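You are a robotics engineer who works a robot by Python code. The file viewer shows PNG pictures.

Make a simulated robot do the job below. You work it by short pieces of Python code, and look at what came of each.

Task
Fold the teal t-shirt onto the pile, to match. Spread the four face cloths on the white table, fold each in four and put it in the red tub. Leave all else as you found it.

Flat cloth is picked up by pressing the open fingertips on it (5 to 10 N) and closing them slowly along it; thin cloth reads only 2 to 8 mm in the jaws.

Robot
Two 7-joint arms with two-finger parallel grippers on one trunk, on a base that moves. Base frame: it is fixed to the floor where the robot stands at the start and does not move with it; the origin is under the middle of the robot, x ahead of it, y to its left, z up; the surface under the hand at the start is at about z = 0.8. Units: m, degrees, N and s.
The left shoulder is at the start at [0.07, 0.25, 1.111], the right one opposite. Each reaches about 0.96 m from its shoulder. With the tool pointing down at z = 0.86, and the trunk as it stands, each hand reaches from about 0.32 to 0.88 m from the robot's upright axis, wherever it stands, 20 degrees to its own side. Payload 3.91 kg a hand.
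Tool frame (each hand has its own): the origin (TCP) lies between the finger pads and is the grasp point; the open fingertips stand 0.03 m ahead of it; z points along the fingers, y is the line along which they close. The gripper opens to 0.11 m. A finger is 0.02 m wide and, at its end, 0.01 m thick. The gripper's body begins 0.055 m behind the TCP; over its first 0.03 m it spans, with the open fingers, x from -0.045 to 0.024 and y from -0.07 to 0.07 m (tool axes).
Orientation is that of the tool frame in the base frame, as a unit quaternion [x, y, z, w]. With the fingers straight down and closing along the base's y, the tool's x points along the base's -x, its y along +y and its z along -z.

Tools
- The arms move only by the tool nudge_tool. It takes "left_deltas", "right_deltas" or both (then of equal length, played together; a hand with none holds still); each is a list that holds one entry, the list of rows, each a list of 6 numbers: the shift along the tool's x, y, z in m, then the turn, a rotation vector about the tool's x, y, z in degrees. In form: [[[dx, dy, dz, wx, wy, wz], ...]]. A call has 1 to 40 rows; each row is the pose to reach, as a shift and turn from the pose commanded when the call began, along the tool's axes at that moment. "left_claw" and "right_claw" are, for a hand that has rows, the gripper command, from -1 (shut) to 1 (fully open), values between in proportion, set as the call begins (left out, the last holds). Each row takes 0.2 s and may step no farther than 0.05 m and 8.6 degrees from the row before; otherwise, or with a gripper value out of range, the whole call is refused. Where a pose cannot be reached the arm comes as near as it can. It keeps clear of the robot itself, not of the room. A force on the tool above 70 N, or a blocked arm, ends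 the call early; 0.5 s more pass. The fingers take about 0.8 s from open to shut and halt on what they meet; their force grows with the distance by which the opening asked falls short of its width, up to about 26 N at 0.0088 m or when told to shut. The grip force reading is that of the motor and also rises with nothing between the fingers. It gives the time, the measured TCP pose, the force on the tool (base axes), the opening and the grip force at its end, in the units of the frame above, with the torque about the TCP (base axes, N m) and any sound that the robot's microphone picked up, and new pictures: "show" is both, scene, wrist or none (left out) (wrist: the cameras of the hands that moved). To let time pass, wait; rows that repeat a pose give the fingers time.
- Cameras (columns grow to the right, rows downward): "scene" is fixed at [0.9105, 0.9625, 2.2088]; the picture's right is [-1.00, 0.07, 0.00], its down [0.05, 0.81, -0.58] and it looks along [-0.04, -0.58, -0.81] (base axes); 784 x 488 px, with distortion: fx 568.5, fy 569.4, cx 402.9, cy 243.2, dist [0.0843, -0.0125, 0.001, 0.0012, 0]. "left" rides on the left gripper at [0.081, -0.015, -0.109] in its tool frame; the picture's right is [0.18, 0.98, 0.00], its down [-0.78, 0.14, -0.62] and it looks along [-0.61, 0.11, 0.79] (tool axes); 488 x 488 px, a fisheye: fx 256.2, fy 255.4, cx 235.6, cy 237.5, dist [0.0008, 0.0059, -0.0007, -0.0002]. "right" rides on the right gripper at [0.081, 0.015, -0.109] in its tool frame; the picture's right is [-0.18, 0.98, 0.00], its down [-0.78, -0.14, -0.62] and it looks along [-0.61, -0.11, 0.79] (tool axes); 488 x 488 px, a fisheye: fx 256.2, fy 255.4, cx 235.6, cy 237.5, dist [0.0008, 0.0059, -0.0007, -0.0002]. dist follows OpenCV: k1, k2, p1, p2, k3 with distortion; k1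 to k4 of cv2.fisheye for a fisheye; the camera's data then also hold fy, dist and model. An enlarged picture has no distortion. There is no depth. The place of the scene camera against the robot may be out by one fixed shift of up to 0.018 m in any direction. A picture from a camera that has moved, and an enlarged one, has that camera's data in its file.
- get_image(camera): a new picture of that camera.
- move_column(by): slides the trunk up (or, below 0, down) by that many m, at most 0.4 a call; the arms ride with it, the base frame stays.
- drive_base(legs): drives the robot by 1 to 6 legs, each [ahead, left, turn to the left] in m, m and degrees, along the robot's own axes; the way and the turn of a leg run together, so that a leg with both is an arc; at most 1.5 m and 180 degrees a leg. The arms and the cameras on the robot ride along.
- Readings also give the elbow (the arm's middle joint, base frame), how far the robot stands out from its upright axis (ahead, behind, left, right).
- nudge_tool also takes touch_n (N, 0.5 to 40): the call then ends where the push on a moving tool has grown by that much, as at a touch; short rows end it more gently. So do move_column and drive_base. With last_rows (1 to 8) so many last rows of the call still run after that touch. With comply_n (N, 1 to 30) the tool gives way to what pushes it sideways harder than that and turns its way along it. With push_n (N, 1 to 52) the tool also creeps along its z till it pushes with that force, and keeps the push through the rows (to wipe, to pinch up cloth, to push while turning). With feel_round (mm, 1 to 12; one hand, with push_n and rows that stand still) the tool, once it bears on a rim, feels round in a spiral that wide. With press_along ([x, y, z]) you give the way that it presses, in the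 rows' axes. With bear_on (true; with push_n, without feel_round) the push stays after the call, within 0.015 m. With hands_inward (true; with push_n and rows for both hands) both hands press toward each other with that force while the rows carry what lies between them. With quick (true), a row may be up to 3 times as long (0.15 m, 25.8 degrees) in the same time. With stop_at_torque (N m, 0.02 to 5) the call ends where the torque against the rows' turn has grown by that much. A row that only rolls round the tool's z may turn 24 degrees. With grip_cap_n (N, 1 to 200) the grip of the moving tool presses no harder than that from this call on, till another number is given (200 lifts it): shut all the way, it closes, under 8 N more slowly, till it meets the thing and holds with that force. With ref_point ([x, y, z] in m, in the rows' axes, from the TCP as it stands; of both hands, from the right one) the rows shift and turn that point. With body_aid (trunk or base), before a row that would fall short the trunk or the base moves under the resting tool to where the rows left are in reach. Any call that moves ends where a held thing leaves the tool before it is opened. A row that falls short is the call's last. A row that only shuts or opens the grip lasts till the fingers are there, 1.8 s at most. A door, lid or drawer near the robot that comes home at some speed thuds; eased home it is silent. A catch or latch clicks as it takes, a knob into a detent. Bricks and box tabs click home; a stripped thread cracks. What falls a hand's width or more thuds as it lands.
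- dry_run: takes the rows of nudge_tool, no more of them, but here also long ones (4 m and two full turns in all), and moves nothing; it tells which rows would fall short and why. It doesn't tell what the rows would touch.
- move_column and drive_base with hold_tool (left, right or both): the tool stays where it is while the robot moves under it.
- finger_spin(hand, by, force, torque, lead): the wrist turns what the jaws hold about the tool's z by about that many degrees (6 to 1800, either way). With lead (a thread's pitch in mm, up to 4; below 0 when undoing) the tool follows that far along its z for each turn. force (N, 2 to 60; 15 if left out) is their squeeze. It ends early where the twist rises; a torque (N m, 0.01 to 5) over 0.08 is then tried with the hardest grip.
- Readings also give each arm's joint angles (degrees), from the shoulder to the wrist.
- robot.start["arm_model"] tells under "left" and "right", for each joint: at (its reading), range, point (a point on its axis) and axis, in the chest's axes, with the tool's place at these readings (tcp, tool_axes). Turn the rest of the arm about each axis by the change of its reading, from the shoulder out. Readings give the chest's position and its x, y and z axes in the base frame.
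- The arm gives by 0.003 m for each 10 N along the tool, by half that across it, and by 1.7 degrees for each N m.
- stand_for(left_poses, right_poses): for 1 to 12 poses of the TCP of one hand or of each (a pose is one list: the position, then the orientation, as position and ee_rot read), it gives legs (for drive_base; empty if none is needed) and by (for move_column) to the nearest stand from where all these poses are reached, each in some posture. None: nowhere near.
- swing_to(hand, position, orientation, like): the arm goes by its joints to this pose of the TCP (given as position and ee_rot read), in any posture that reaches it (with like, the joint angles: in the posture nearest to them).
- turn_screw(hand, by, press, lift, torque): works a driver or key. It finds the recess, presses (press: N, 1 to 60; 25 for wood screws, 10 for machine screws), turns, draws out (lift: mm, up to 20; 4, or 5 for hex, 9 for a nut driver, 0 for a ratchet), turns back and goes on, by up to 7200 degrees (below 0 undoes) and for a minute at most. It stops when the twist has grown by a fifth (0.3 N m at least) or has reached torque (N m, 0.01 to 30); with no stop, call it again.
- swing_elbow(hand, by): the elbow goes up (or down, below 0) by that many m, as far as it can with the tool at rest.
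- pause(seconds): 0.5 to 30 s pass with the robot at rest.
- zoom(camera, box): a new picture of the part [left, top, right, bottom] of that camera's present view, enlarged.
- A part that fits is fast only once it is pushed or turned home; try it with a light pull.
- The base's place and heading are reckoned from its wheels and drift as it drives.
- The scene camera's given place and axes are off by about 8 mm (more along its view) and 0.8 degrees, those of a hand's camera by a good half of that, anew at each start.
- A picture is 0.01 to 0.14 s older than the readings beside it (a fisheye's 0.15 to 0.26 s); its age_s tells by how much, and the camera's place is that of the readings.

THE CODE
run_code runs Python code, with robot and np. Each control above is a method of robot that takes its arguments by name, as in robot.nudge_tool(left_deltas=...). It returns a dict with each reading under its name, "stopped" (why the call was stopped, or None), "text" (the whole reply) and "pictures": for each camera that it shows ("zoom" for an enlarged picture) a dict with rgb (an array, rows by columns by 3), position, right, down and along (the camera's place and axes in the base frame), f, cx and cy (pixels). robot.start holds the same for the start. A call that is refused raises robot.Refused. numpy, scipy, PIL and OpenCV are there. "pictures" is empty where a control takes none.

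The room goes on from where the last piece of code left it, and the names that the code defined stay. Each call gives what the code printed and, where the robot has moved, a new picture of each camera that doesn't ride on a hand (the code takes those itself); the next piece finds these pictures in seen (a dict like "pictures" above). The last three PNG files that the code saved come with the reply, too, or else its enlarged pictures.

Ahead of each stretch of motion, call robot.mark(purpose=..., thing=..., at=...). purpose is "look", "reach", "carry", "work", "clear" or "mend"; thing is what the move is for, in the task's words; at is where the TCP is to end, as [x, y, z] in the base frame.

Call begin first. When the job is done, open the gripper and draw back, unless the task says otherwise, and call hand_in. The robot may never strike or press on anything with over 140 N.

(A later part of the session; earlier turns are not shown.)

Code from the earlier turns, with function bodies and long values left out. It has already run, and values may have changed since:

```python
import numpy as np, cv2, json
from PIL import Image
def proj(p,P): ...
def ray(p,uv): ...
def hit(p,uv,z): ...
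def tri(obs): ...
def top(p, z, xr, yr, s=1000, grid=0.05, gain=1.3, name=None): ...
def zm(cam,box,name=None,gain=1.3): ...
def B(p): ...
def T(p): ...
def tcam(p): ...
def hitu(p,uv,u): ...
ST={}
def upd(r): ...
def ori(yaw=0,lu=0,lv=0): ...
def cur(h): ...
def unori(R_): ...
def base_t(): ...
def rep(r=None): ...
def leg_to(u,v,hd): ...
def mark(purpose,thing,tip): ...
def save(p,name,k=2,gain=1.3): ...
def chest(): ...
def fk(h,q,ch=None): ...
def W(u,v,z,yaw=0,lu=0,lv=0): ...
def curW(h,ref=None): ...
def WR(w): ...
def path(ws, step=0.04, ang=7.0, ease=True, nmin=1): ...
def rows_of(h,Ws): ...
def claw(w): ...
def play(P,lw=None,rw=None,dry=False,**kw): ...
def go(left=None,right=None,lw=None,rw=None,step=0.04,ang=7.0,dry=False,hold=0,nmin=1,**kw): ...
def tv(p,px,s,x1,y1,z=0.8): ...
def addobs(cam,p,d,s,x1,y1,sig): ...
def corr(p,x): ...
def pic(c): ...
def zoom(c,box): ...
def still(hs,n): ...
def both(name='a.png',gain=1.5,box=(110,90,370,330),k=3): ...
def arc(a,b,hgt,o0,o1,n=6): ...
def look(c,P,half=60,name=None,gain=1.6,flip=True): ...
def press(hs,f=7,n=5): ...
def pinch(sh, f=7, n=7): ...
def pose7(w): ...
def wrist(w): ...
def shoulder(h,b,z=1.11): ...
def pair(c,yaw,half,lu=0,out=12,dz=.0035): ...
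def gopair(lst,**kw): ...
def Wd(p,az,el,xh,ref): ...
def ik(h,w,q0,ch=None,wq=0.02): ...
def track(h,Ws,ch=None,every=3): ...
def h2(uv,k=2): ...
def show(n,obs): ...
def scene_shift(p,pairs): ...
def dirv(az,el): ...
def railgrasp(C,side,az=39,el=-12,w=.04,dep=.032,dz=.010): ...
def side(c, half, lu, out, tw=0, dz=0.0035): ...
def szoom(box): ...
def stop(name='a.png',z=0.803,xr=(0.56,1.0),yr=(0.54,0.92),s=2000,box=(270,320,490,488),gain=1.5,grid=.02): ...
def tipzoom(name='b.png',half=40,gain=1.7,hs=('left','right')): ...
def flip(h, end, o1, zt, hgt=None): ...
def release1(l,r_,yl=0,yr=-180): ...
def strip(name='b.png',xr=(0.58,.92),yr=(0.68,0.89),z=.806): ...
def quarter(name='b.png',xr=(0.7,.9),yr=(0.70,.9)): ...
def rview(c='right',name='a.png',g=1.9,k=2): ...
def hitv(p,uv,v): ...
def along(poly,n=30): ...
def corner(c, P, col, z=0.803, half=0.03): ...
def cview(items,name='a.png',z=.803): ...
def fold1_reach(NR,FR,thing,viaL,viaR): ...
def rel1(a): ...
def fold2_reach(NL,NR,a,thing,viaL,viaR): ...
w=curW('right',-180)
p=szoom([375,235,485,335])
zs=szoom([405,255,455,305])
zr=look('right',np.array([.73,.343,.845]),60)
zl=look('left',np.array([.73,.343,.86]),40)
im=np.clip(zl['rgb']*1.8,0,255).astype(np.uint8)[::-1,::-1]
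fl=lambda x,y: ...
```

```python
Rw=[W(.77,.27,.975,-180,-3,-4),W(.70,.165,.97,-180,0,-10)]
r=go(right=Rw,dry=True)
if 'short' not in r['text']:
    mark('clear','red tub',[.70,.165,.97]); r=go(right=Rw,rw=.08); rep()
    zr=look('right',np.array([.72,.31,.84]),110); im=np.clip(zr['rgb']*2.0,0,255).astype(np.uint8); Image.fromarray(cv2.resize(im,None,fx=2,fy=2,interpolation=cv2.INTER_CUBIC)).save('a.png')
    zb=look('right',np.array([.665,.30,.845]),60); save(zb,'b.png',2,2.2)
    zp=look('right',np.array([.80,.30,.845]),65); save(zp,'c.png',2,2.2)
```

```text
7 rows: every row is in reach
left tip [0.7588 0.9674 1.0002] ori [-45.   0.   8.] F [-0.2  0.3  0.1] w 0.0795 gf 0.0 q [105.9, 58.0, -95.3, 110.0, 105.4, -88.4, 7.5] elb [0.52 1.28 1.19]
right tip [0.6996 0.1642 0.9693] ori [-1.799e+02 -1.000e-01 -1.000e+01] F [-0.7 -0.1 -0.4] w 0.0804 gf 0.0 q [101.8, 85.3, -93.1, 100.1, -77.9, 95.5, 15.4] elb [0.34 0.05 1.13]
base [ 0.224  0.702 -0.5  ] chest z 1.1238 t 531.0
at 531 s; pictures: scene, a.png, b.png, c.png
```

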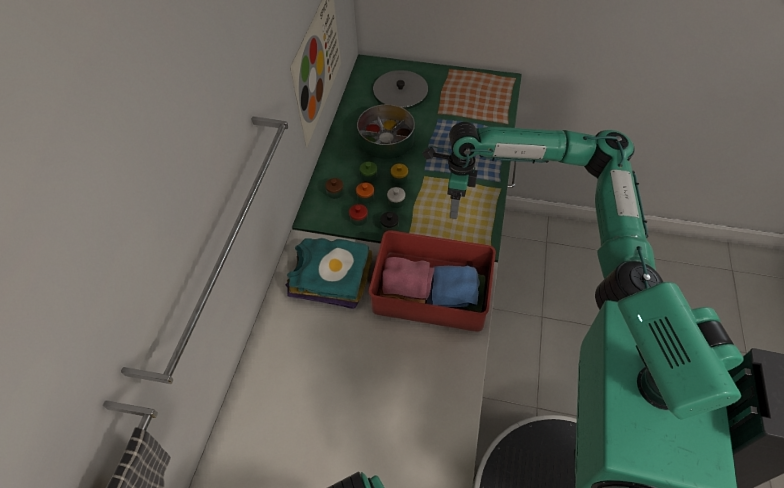

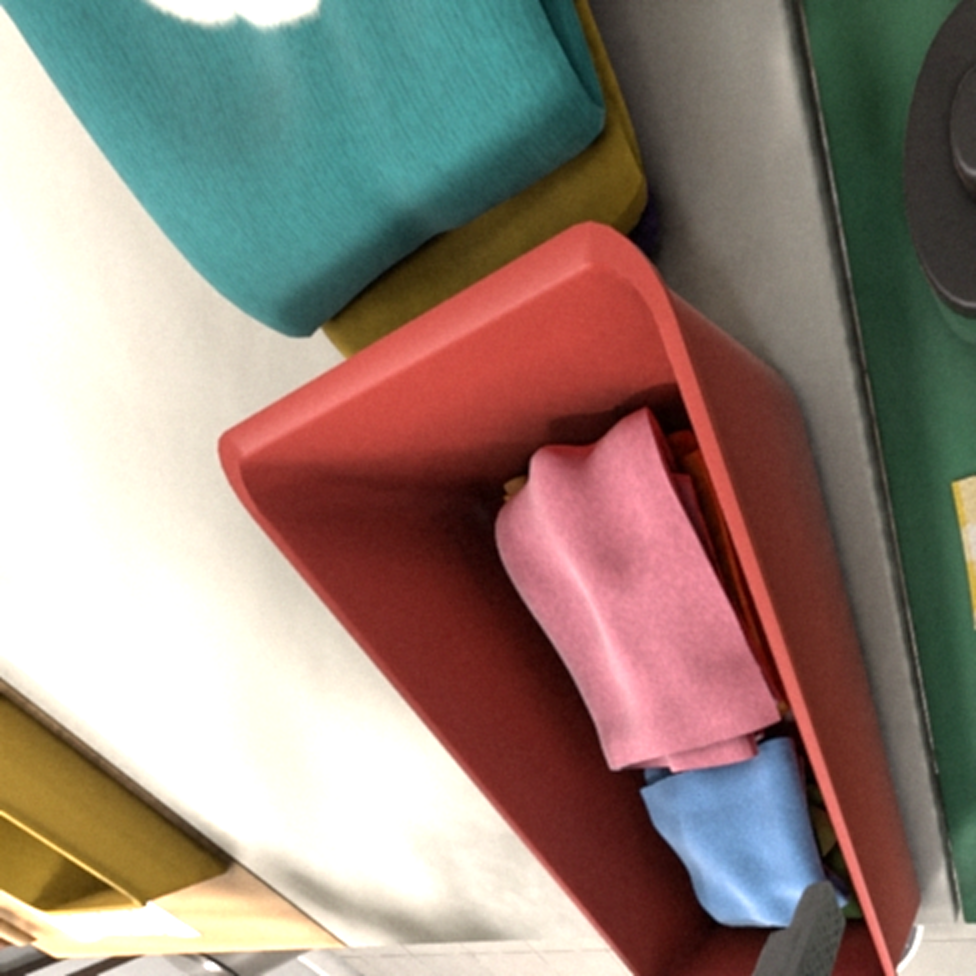

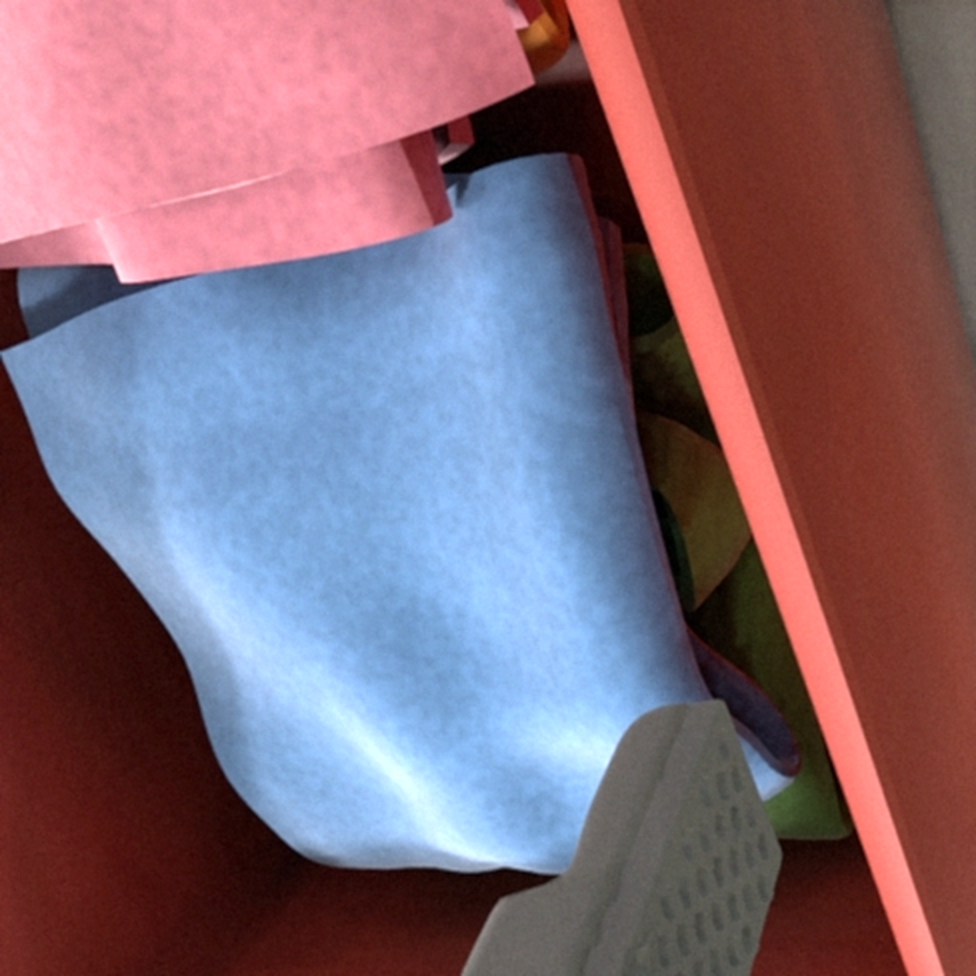

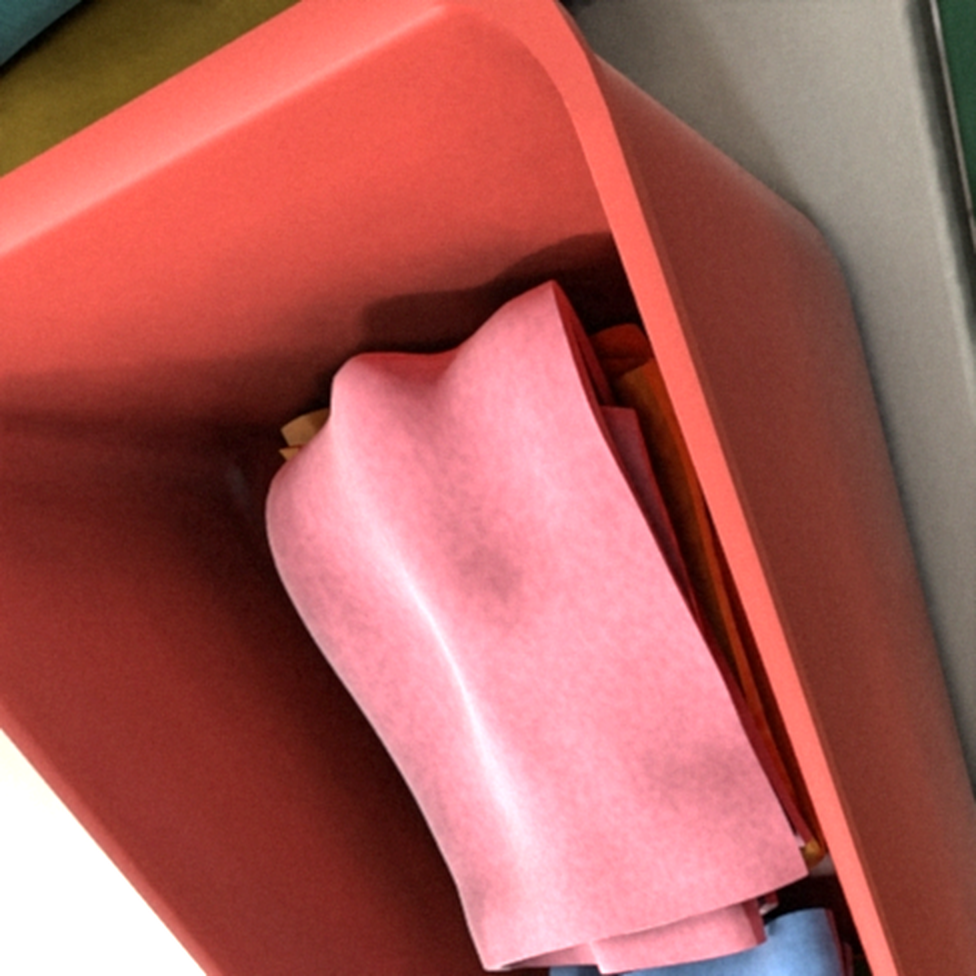

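```python
pr_=pic('right'); c=proj(pr_,np.array([.665,.28,.828])); print(c)
acc=0
for i in range(6):
    zb=zoom('right',[int(c[0]-41),int(c[1]-41),int(c[0]+41),int(c[1]+41)]); acc=acc+zb['rgb'].astype(float)
im=np.clip(255*(acc/6/255*5)**0.7,0,255).astype(np.uint8); Image.fromarray(cv2.resize(im,None,fx=2.4,fy=2.4,interpolation=cv2.INTER_CUBIC)).save('a.png')
for P in([.60,.28,.82],[.65,.28,.82],[.70,.28,.82],[.65,.28,.84],[.65,.28,.805]): print(P,(proj(zb,np.array(P))*2.4).round())
acc=0
for i in range(4):
    zs=szoom([432,268,488,316]); acc=acc+zs['rgb'].astype(float)
im=np.clip(255*(acc/4/255*3)**0.7,0,255).astype(np.uint8); Image.fromarray(cv2.resize(im,None,fx=2,fy=2,interpolation=cv2.INTER_CUBIC)).save('b.png')
```

```text
[171.14357023 176.59371304]
[0.6, 0.28, 0.82] [ 845. 1130.]
[0.65, 0.28, 0.82] [710. 738.]
[0.7, 0.28, 0.82] [547. 266.]
[0.65, 0.28, 0.84] [641. 831.]
[0.65, 0.28, 0.805] [757. 673.]
at 531 s; pictures: a.png, b.png
```

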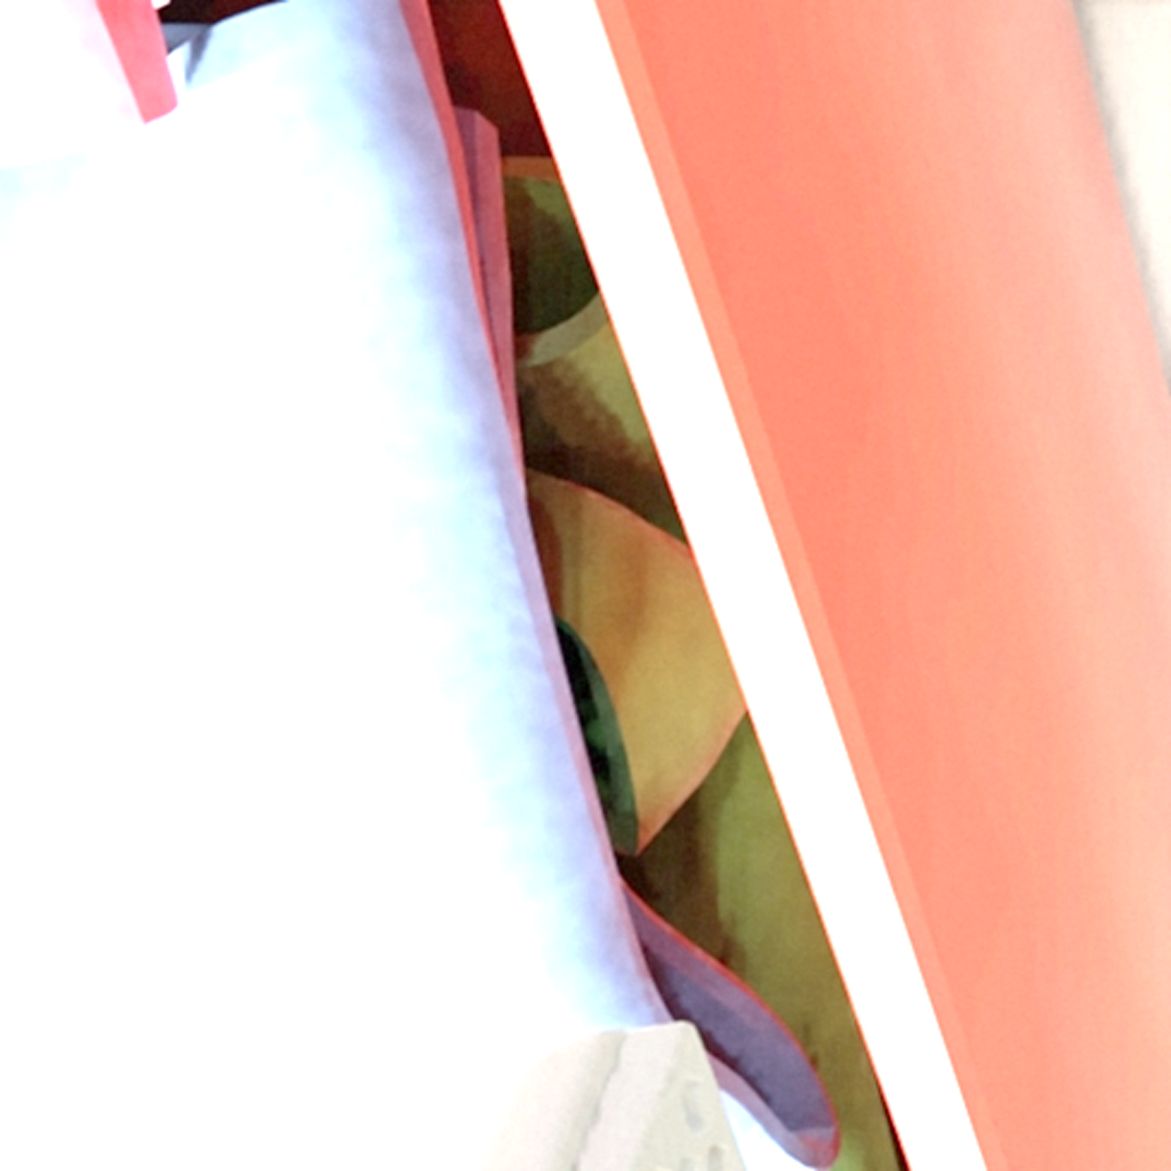

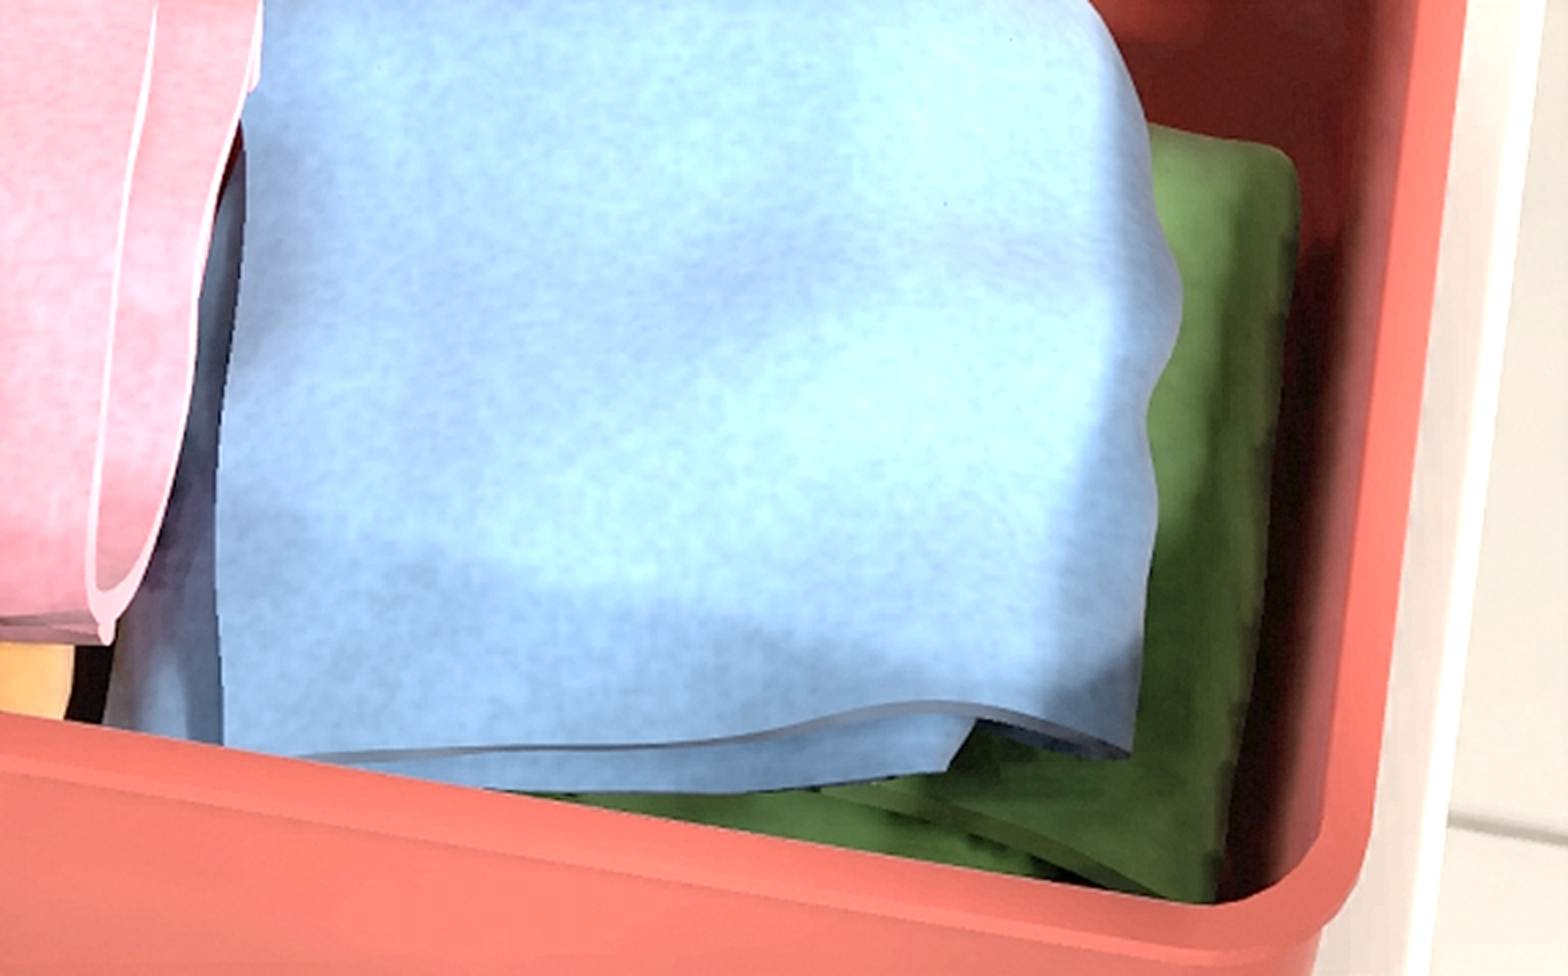

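```python
Rw=[W(.655,.27,.975,-180,6,-4),W(.627,.336,.93,-180,11,0),W(.62,.338,.878,-180,12,0)]
r=go(right=Rw+[W(.618,.338,.84,-180,12),W(.70,.34,.93,-180,30),W(.78,.343,1.0,-180,48)],dry=True)
if 'short' not in r['text']:
    mark('mend','blue face cloth',[.618,.338,.84]); r=go(right=Rw,rw=.04,step=.035); rep()
    z=look('right',np.array([.64,.338,.85]),100); top(z,.85,(.56,.76),(.24,.44),s=4500,grid=.02,gain=1.9,name='a.png')
    rview(name='b.png',g=1.8)
```

```text
15 rows: every row is in reach
left tip [0.7588 0.9679 1.0002] ori [-45.2   0.    7.8] F [-0.   0.1  0.1] w 0.0795 gf 0.1 q [106.0, 58.0, -95.2, 110.0, 105.4, -88.5, 7.6] elb [0.51 1.28 1.18]
right tip [0.6208 0.3388 0.8789] ori [179.8  12.3  -0.2] F [-0.5  0.1 -0.8] w 0.0403 gf 0.1 q [97.8, 74.4, -103.5, 124.7, -82.4, 91.6, 49.4] elb [0.41 0.07 1.14]
base [ 0.224  0.702 -0.5  ] chest z 1.123 t 533.3
at 533 s; pictures: scene, a.png, b.png
```

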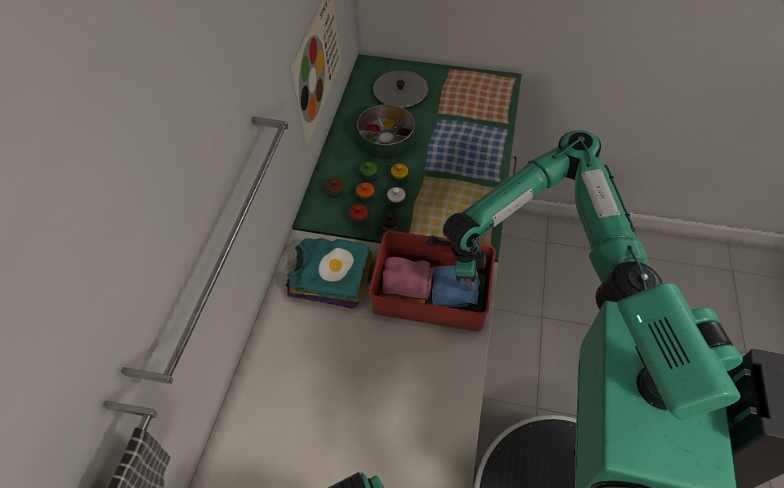

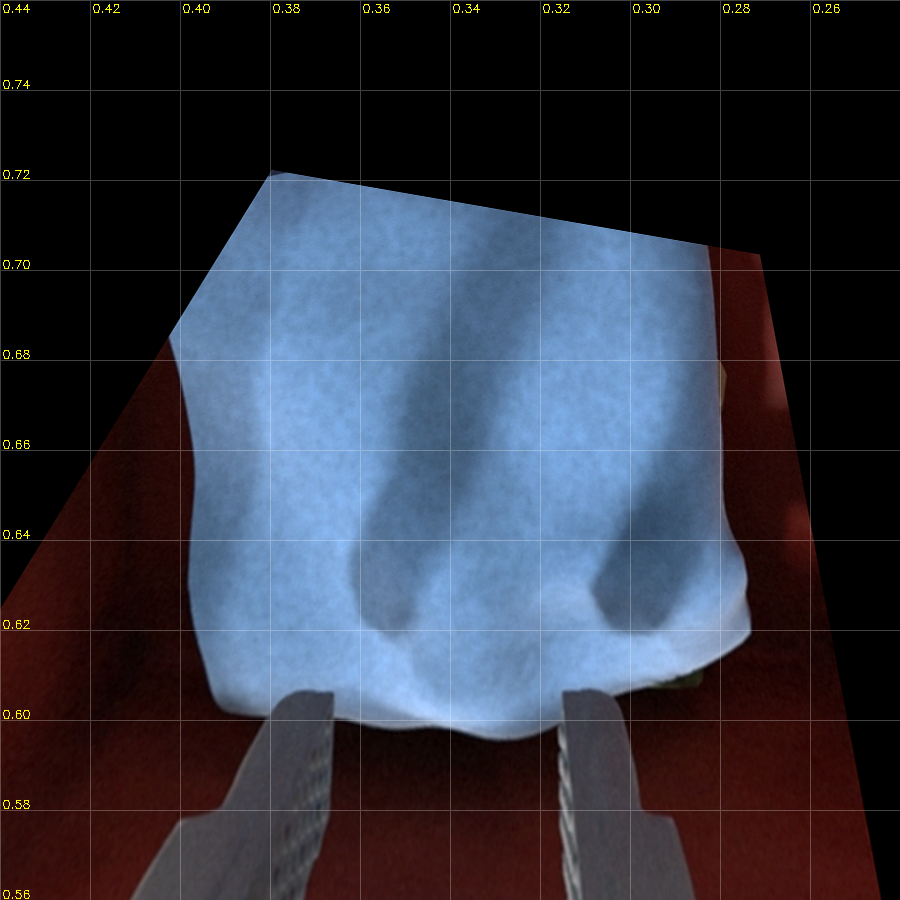

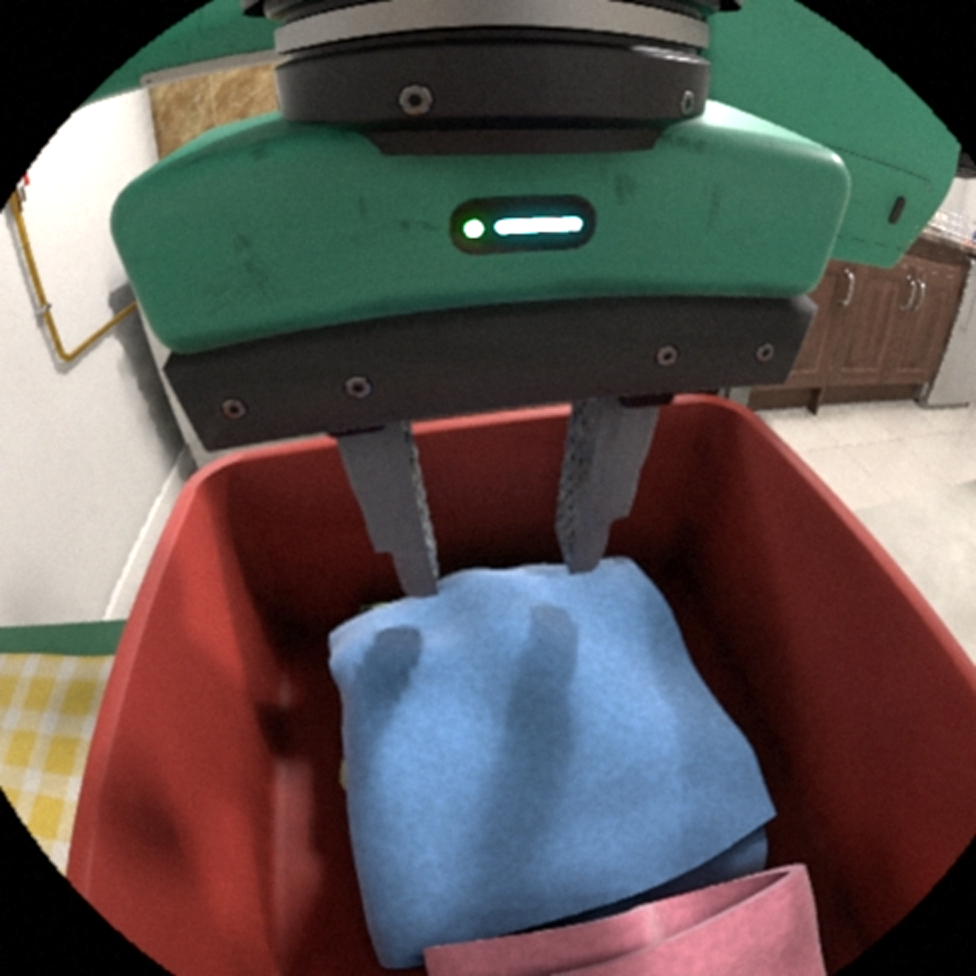

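```python
r=go(right=[W(.622,.337,.846,-180,12)],step=.014)
r=press(['right'],f=5.5,n=4); rep()
r=pinch({'right':[0,0]},f=6,n=6); rep()
rview(name='b.png',g=1.8)
if ST['right_grip_width']>.005:
    r=go(right=[W(.634,.338,.882,-180,20),W(.668,.34,.937,-180,35),W(.71,.342,.99,-180,48)],step=.025,ang=6); rep()
    p=szoom([400,225,500,325]); save(p,'a.png',2,2.0)
    rview(name='c.png',g=1.8)
```

```text
left tip [0.7587 0.968  1.0001] ori [-45.2   0.    7.8] F [-0.   0.1  0. ] w 0.0795 gf 0.0 q [105.9, 58.0, -95.2, 110.0, 105.4, -88.5, 7.6] elb [0.52 1.28 1.18]
right tip [0.6203 0.3371 0.8418] ori [ 1.799e+02  1.220e+01 -1.000e-01] F [-0.9 -0.1  3.9] w 0.0403 gf 0.1 q [93.5, 74.0, -105.1, 123.9, -86.5, 87.5, 48.8] elb [0.41 0.07 1.13]
base [ 0.224  0.702 -0.5  ] chest z 1.123 t 538.0
left tip [0.7587 0.9681 1.0002] ori [-45.2   0.    7.8] F [0.1 0.1 0. ] w 0.0795 gf 0.0 q [105.9, 58.0, -95.2, 110.0, 105.4, -88.5, 7.6] elb [0.52 1.28 1.18]
right tip [0.6191 0.3373 0.837 ] ori [-1.797e+02  1.210e+01  1.000e-01] F [-0.4 -0.1  5.3] w 0.0095 gf 25.4 q [92.8, 74.0, -105.1, 124.0, -87.2, 87.1, 48.6] elb [0.41 0.07 1.12]
base [ 0.224  0.702 -0.5  ] chest z 1.123 t 543.0
left tip [0.7588 0.9679 1.0001] ori [-45.2   0.    7.8] F [-0.1  0.1  0.2] w 0.0795 gf 0.0 q [106.1, 58.1, -95.2, 110.2, 105.5, -88.6, 7.7] elb [0.52 1.28 1.18]
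right tip [0.7093 0.3417 0.9879] ori [ 1.796e+02  4.780e+01 -1.000e-01] F [-0.7 -0.3 -2. ] w 0.009 gf 24.6 q [115.0, 46.2, -126.6, 86.1, -46.0, 114.9, 33.7] elb [0.55 0.17 1.23]
base [ 0.224  0.702 -0.5  ] chest z 1.1224 t 545.3
at 546 s; pictures: scene, b.png, a.png, c.png
```

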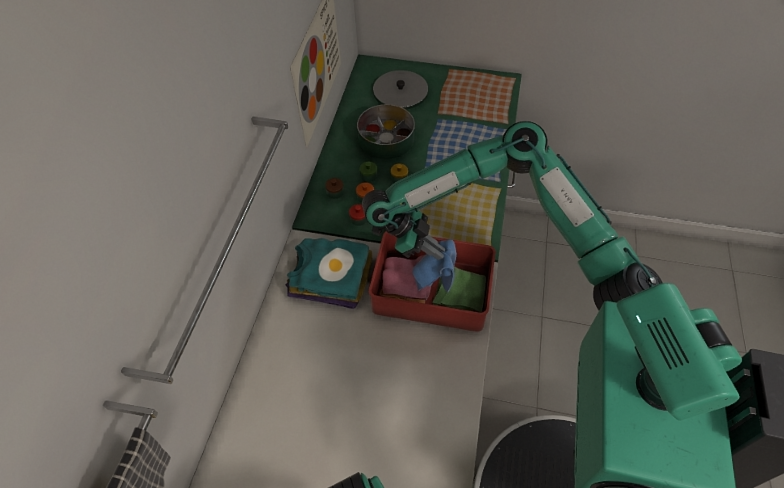

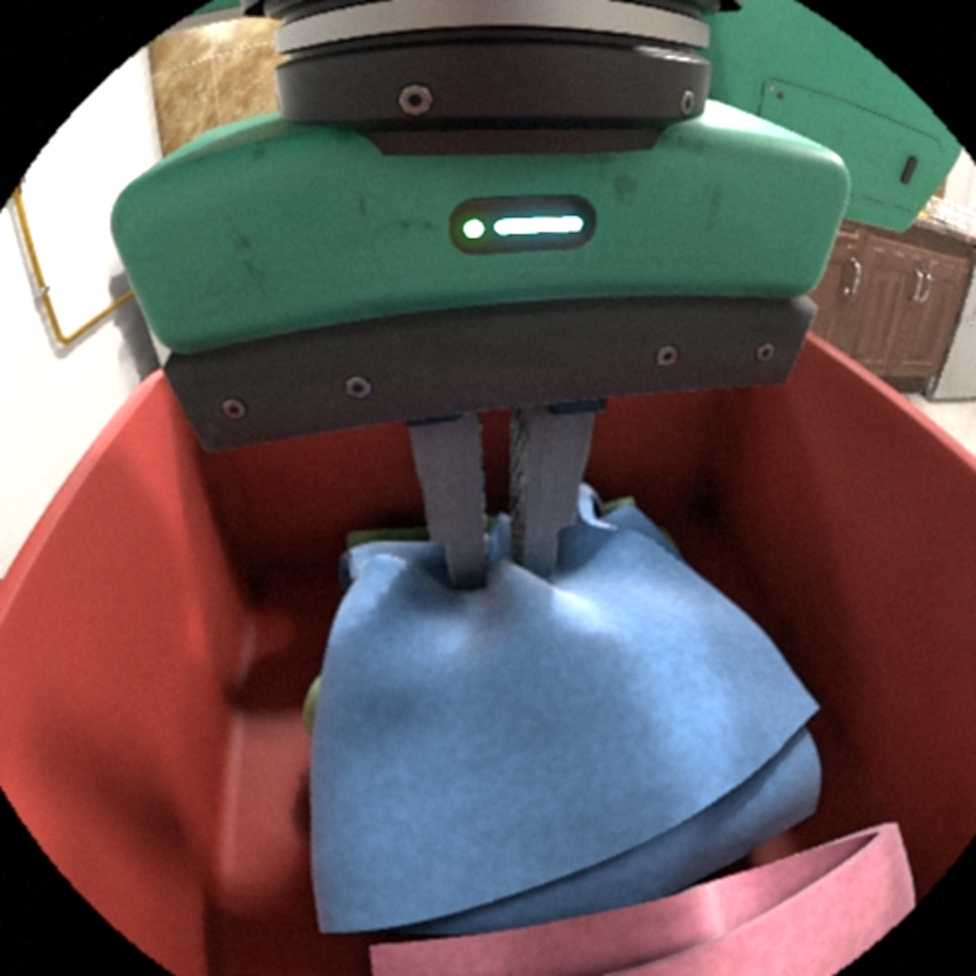

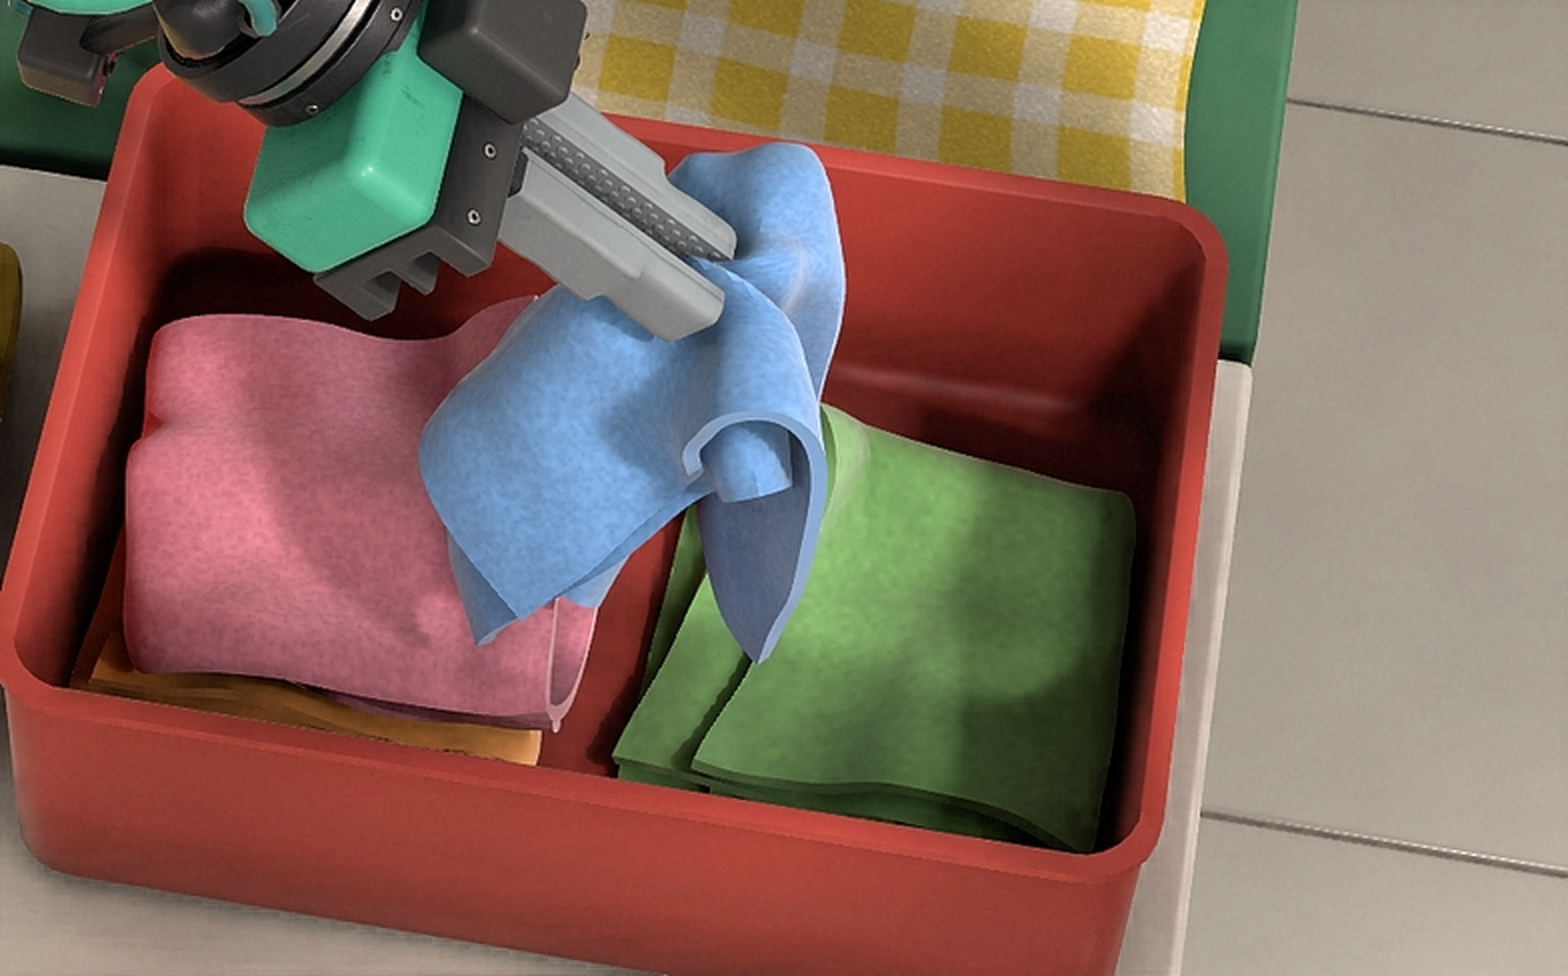

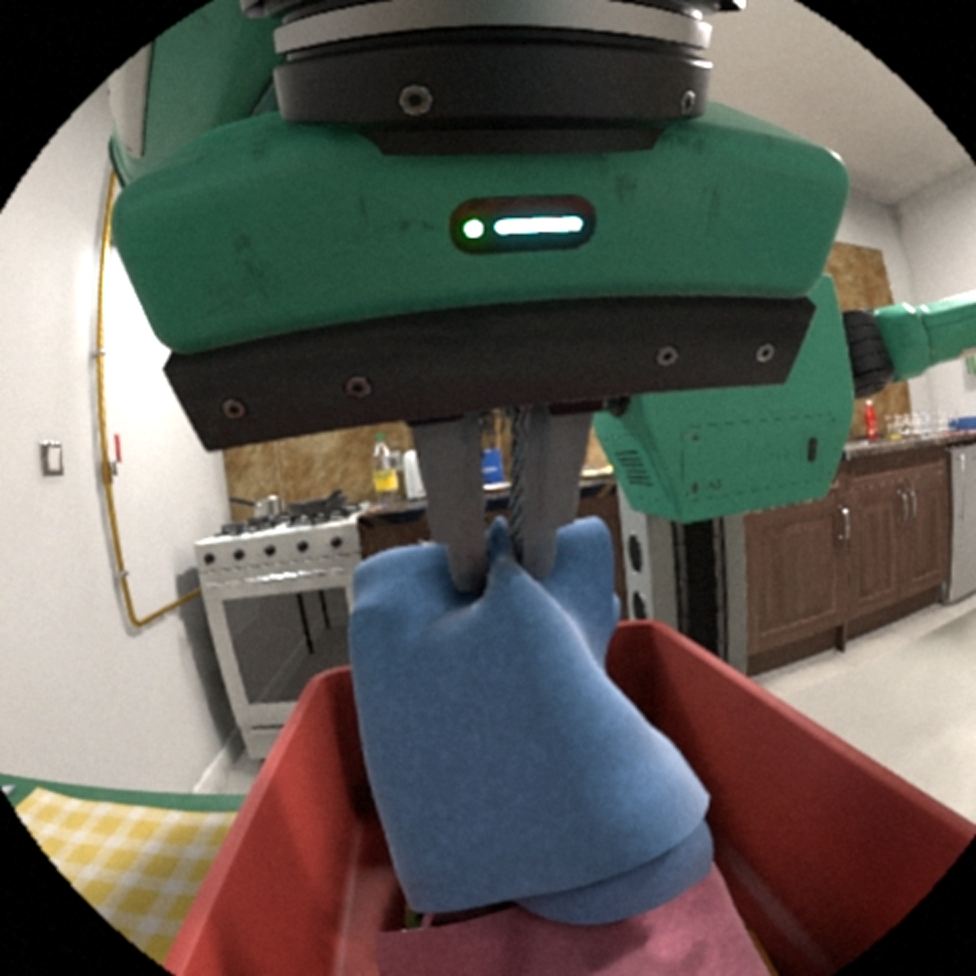

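```python
r=go(right=[W(.722,.342,1.025,-180,46),W(.785,.342,1.02,-180,38)],step=.03,ang=6); rep()
p=szoom([380,215,500,325]); save(p,'a.png',2,2.0)
rview(name='c.png',g=1.8)
```

```text
left tip [0.7586 0.968  1.0002] ori [-45.2   0.    7.8] F [-0.   0.2  0.1] w 0.0795 gf 0.1 q [106.1, 58.1, -95.2, 110.2, 105.5, -88.6, 7.7] elb [0.52 1.28 1.18]
right tip [0.7858 0.342  1.0198] ori [-179.9   38.2   -0. ] F [-0.8 -0.5 -1.7] w 0.009 gf 24.3 q [118.9, 38.0, -130.8, 73.0, -46.4, 112.2, 24.4] elb [0.58 0.22 1.27]
base [ 0.224  0.702 -0.5  ] chest z 1.1226 t 547.8
at 549 s; pictures: scene, a.png, c.png
```

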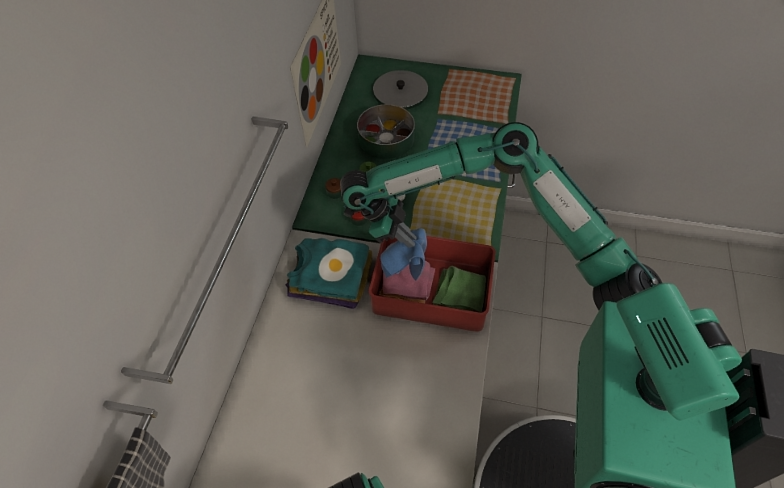

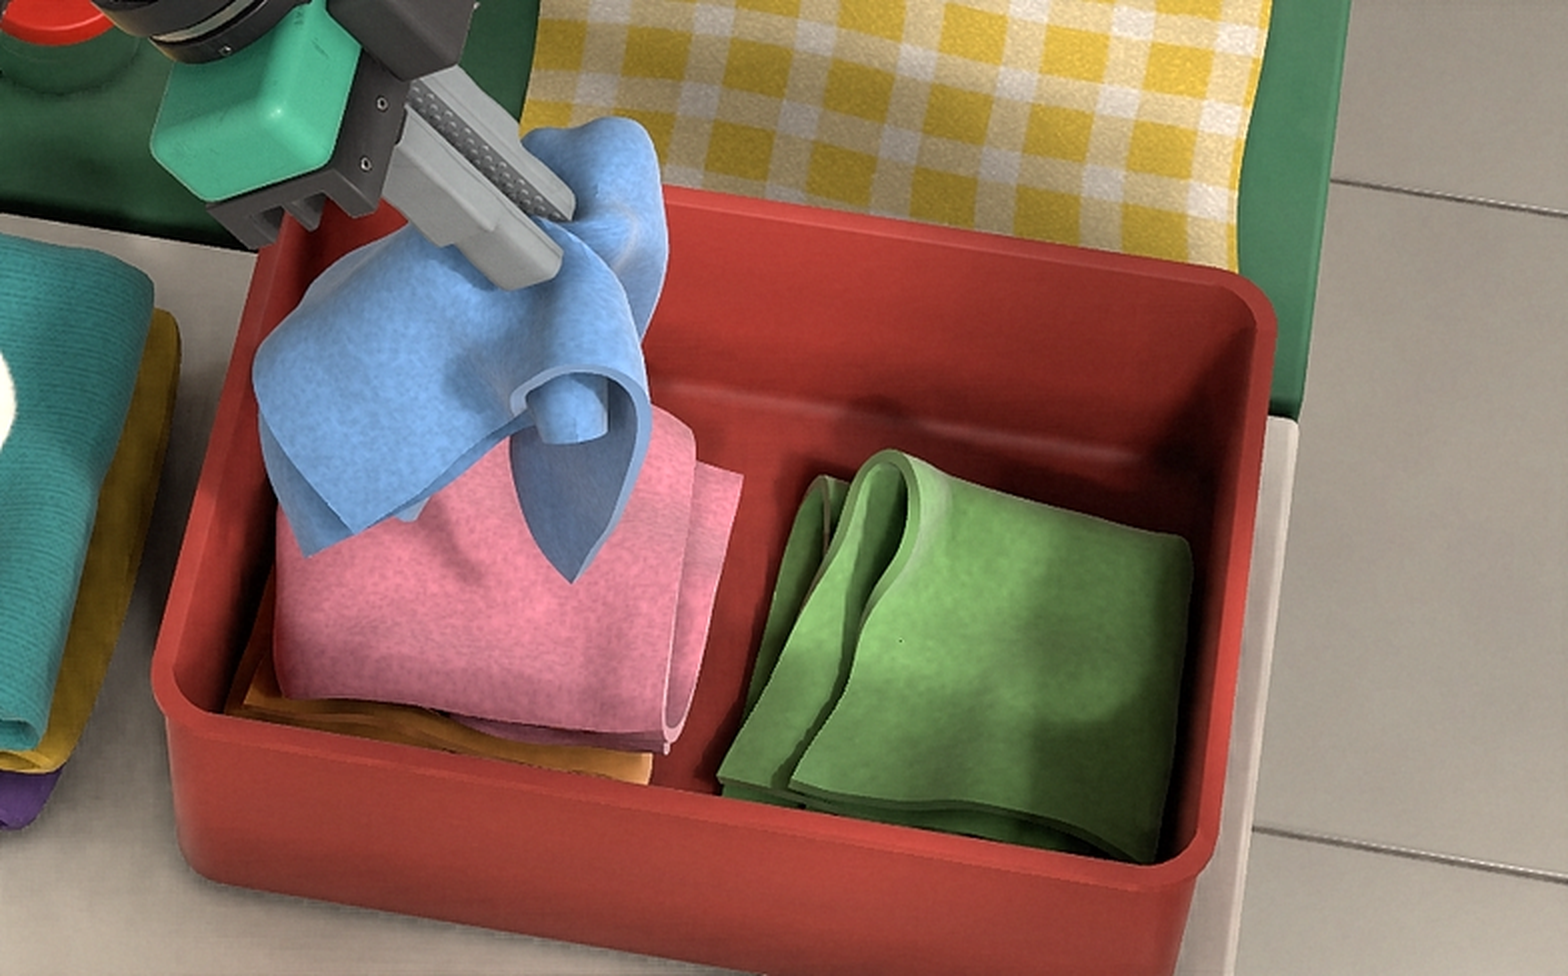

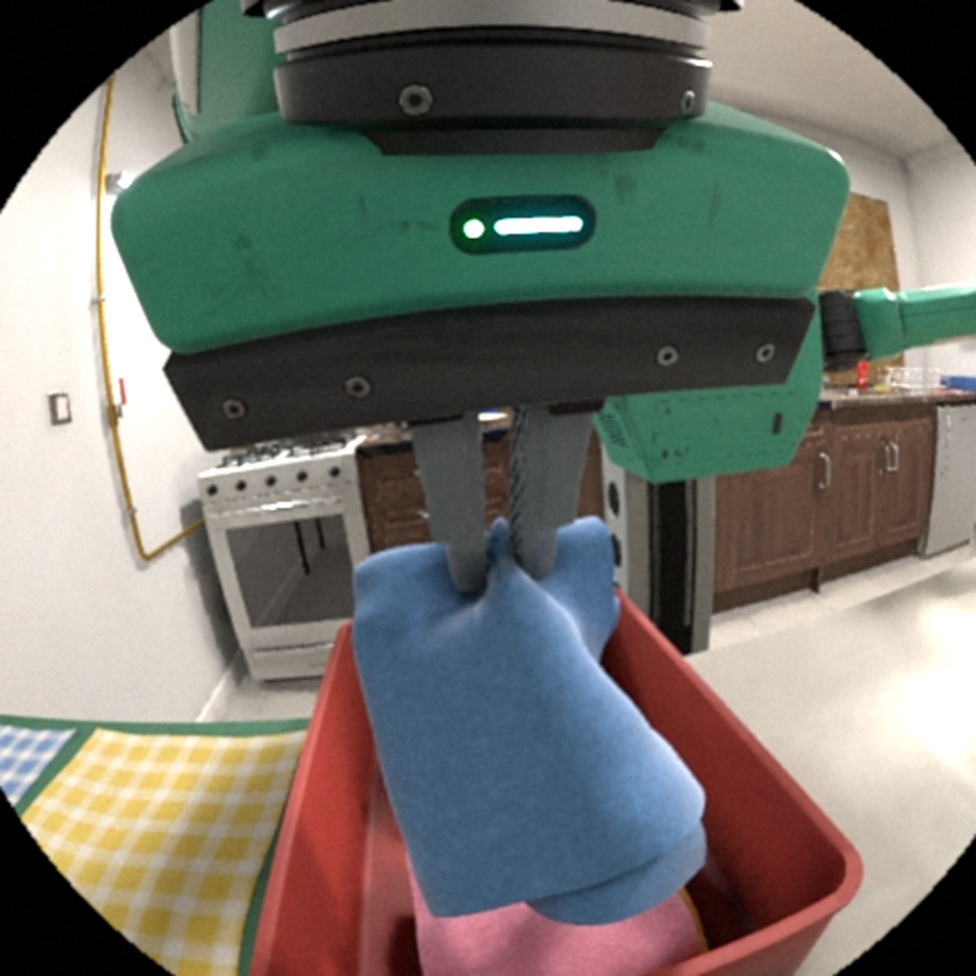

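```python
mark('mend','blue face cloth',[.613,.348,.842])
r=go(right=[W(.782,.346,.995,-180,30),W(.768,.348,.97,-180,20),W(.728,.349,.943,-180,11),W(.675,.349,.92,-180,6)],step=.02,ang=6); rep()
p=szoom([385,235,495,335]); save(p,'a.png',2,2.0)
rview(name='c.png',g=1.8)
```

```text
left tip [0.7591 0.9678 0.9999] ori [-45.2   0.    7.8] F [-0.3  0.3  0. ] w 0.0795 gf 0.3 q [106.0, 58.0, -95.2, 110.0, 105.4, -88.6, 7.6] elb [0.52 1.28 1.18]
right tip [0.6746 0.3487 0.92  ] ori [179.9   6.   -0.5] F [-0.3 -0.3 -0.8] w 0.009 gf 24.4 q [119.6, 67.8, -122.0, 120.2, -78.1, 84.5, 47.8] elb [0.44 0.09 1.2 ]
base [ 0.224  0.702 -0.5  ] chest z 1.1226 t 551.2
at 551 s; pictures: scene, a.png, c.png
```

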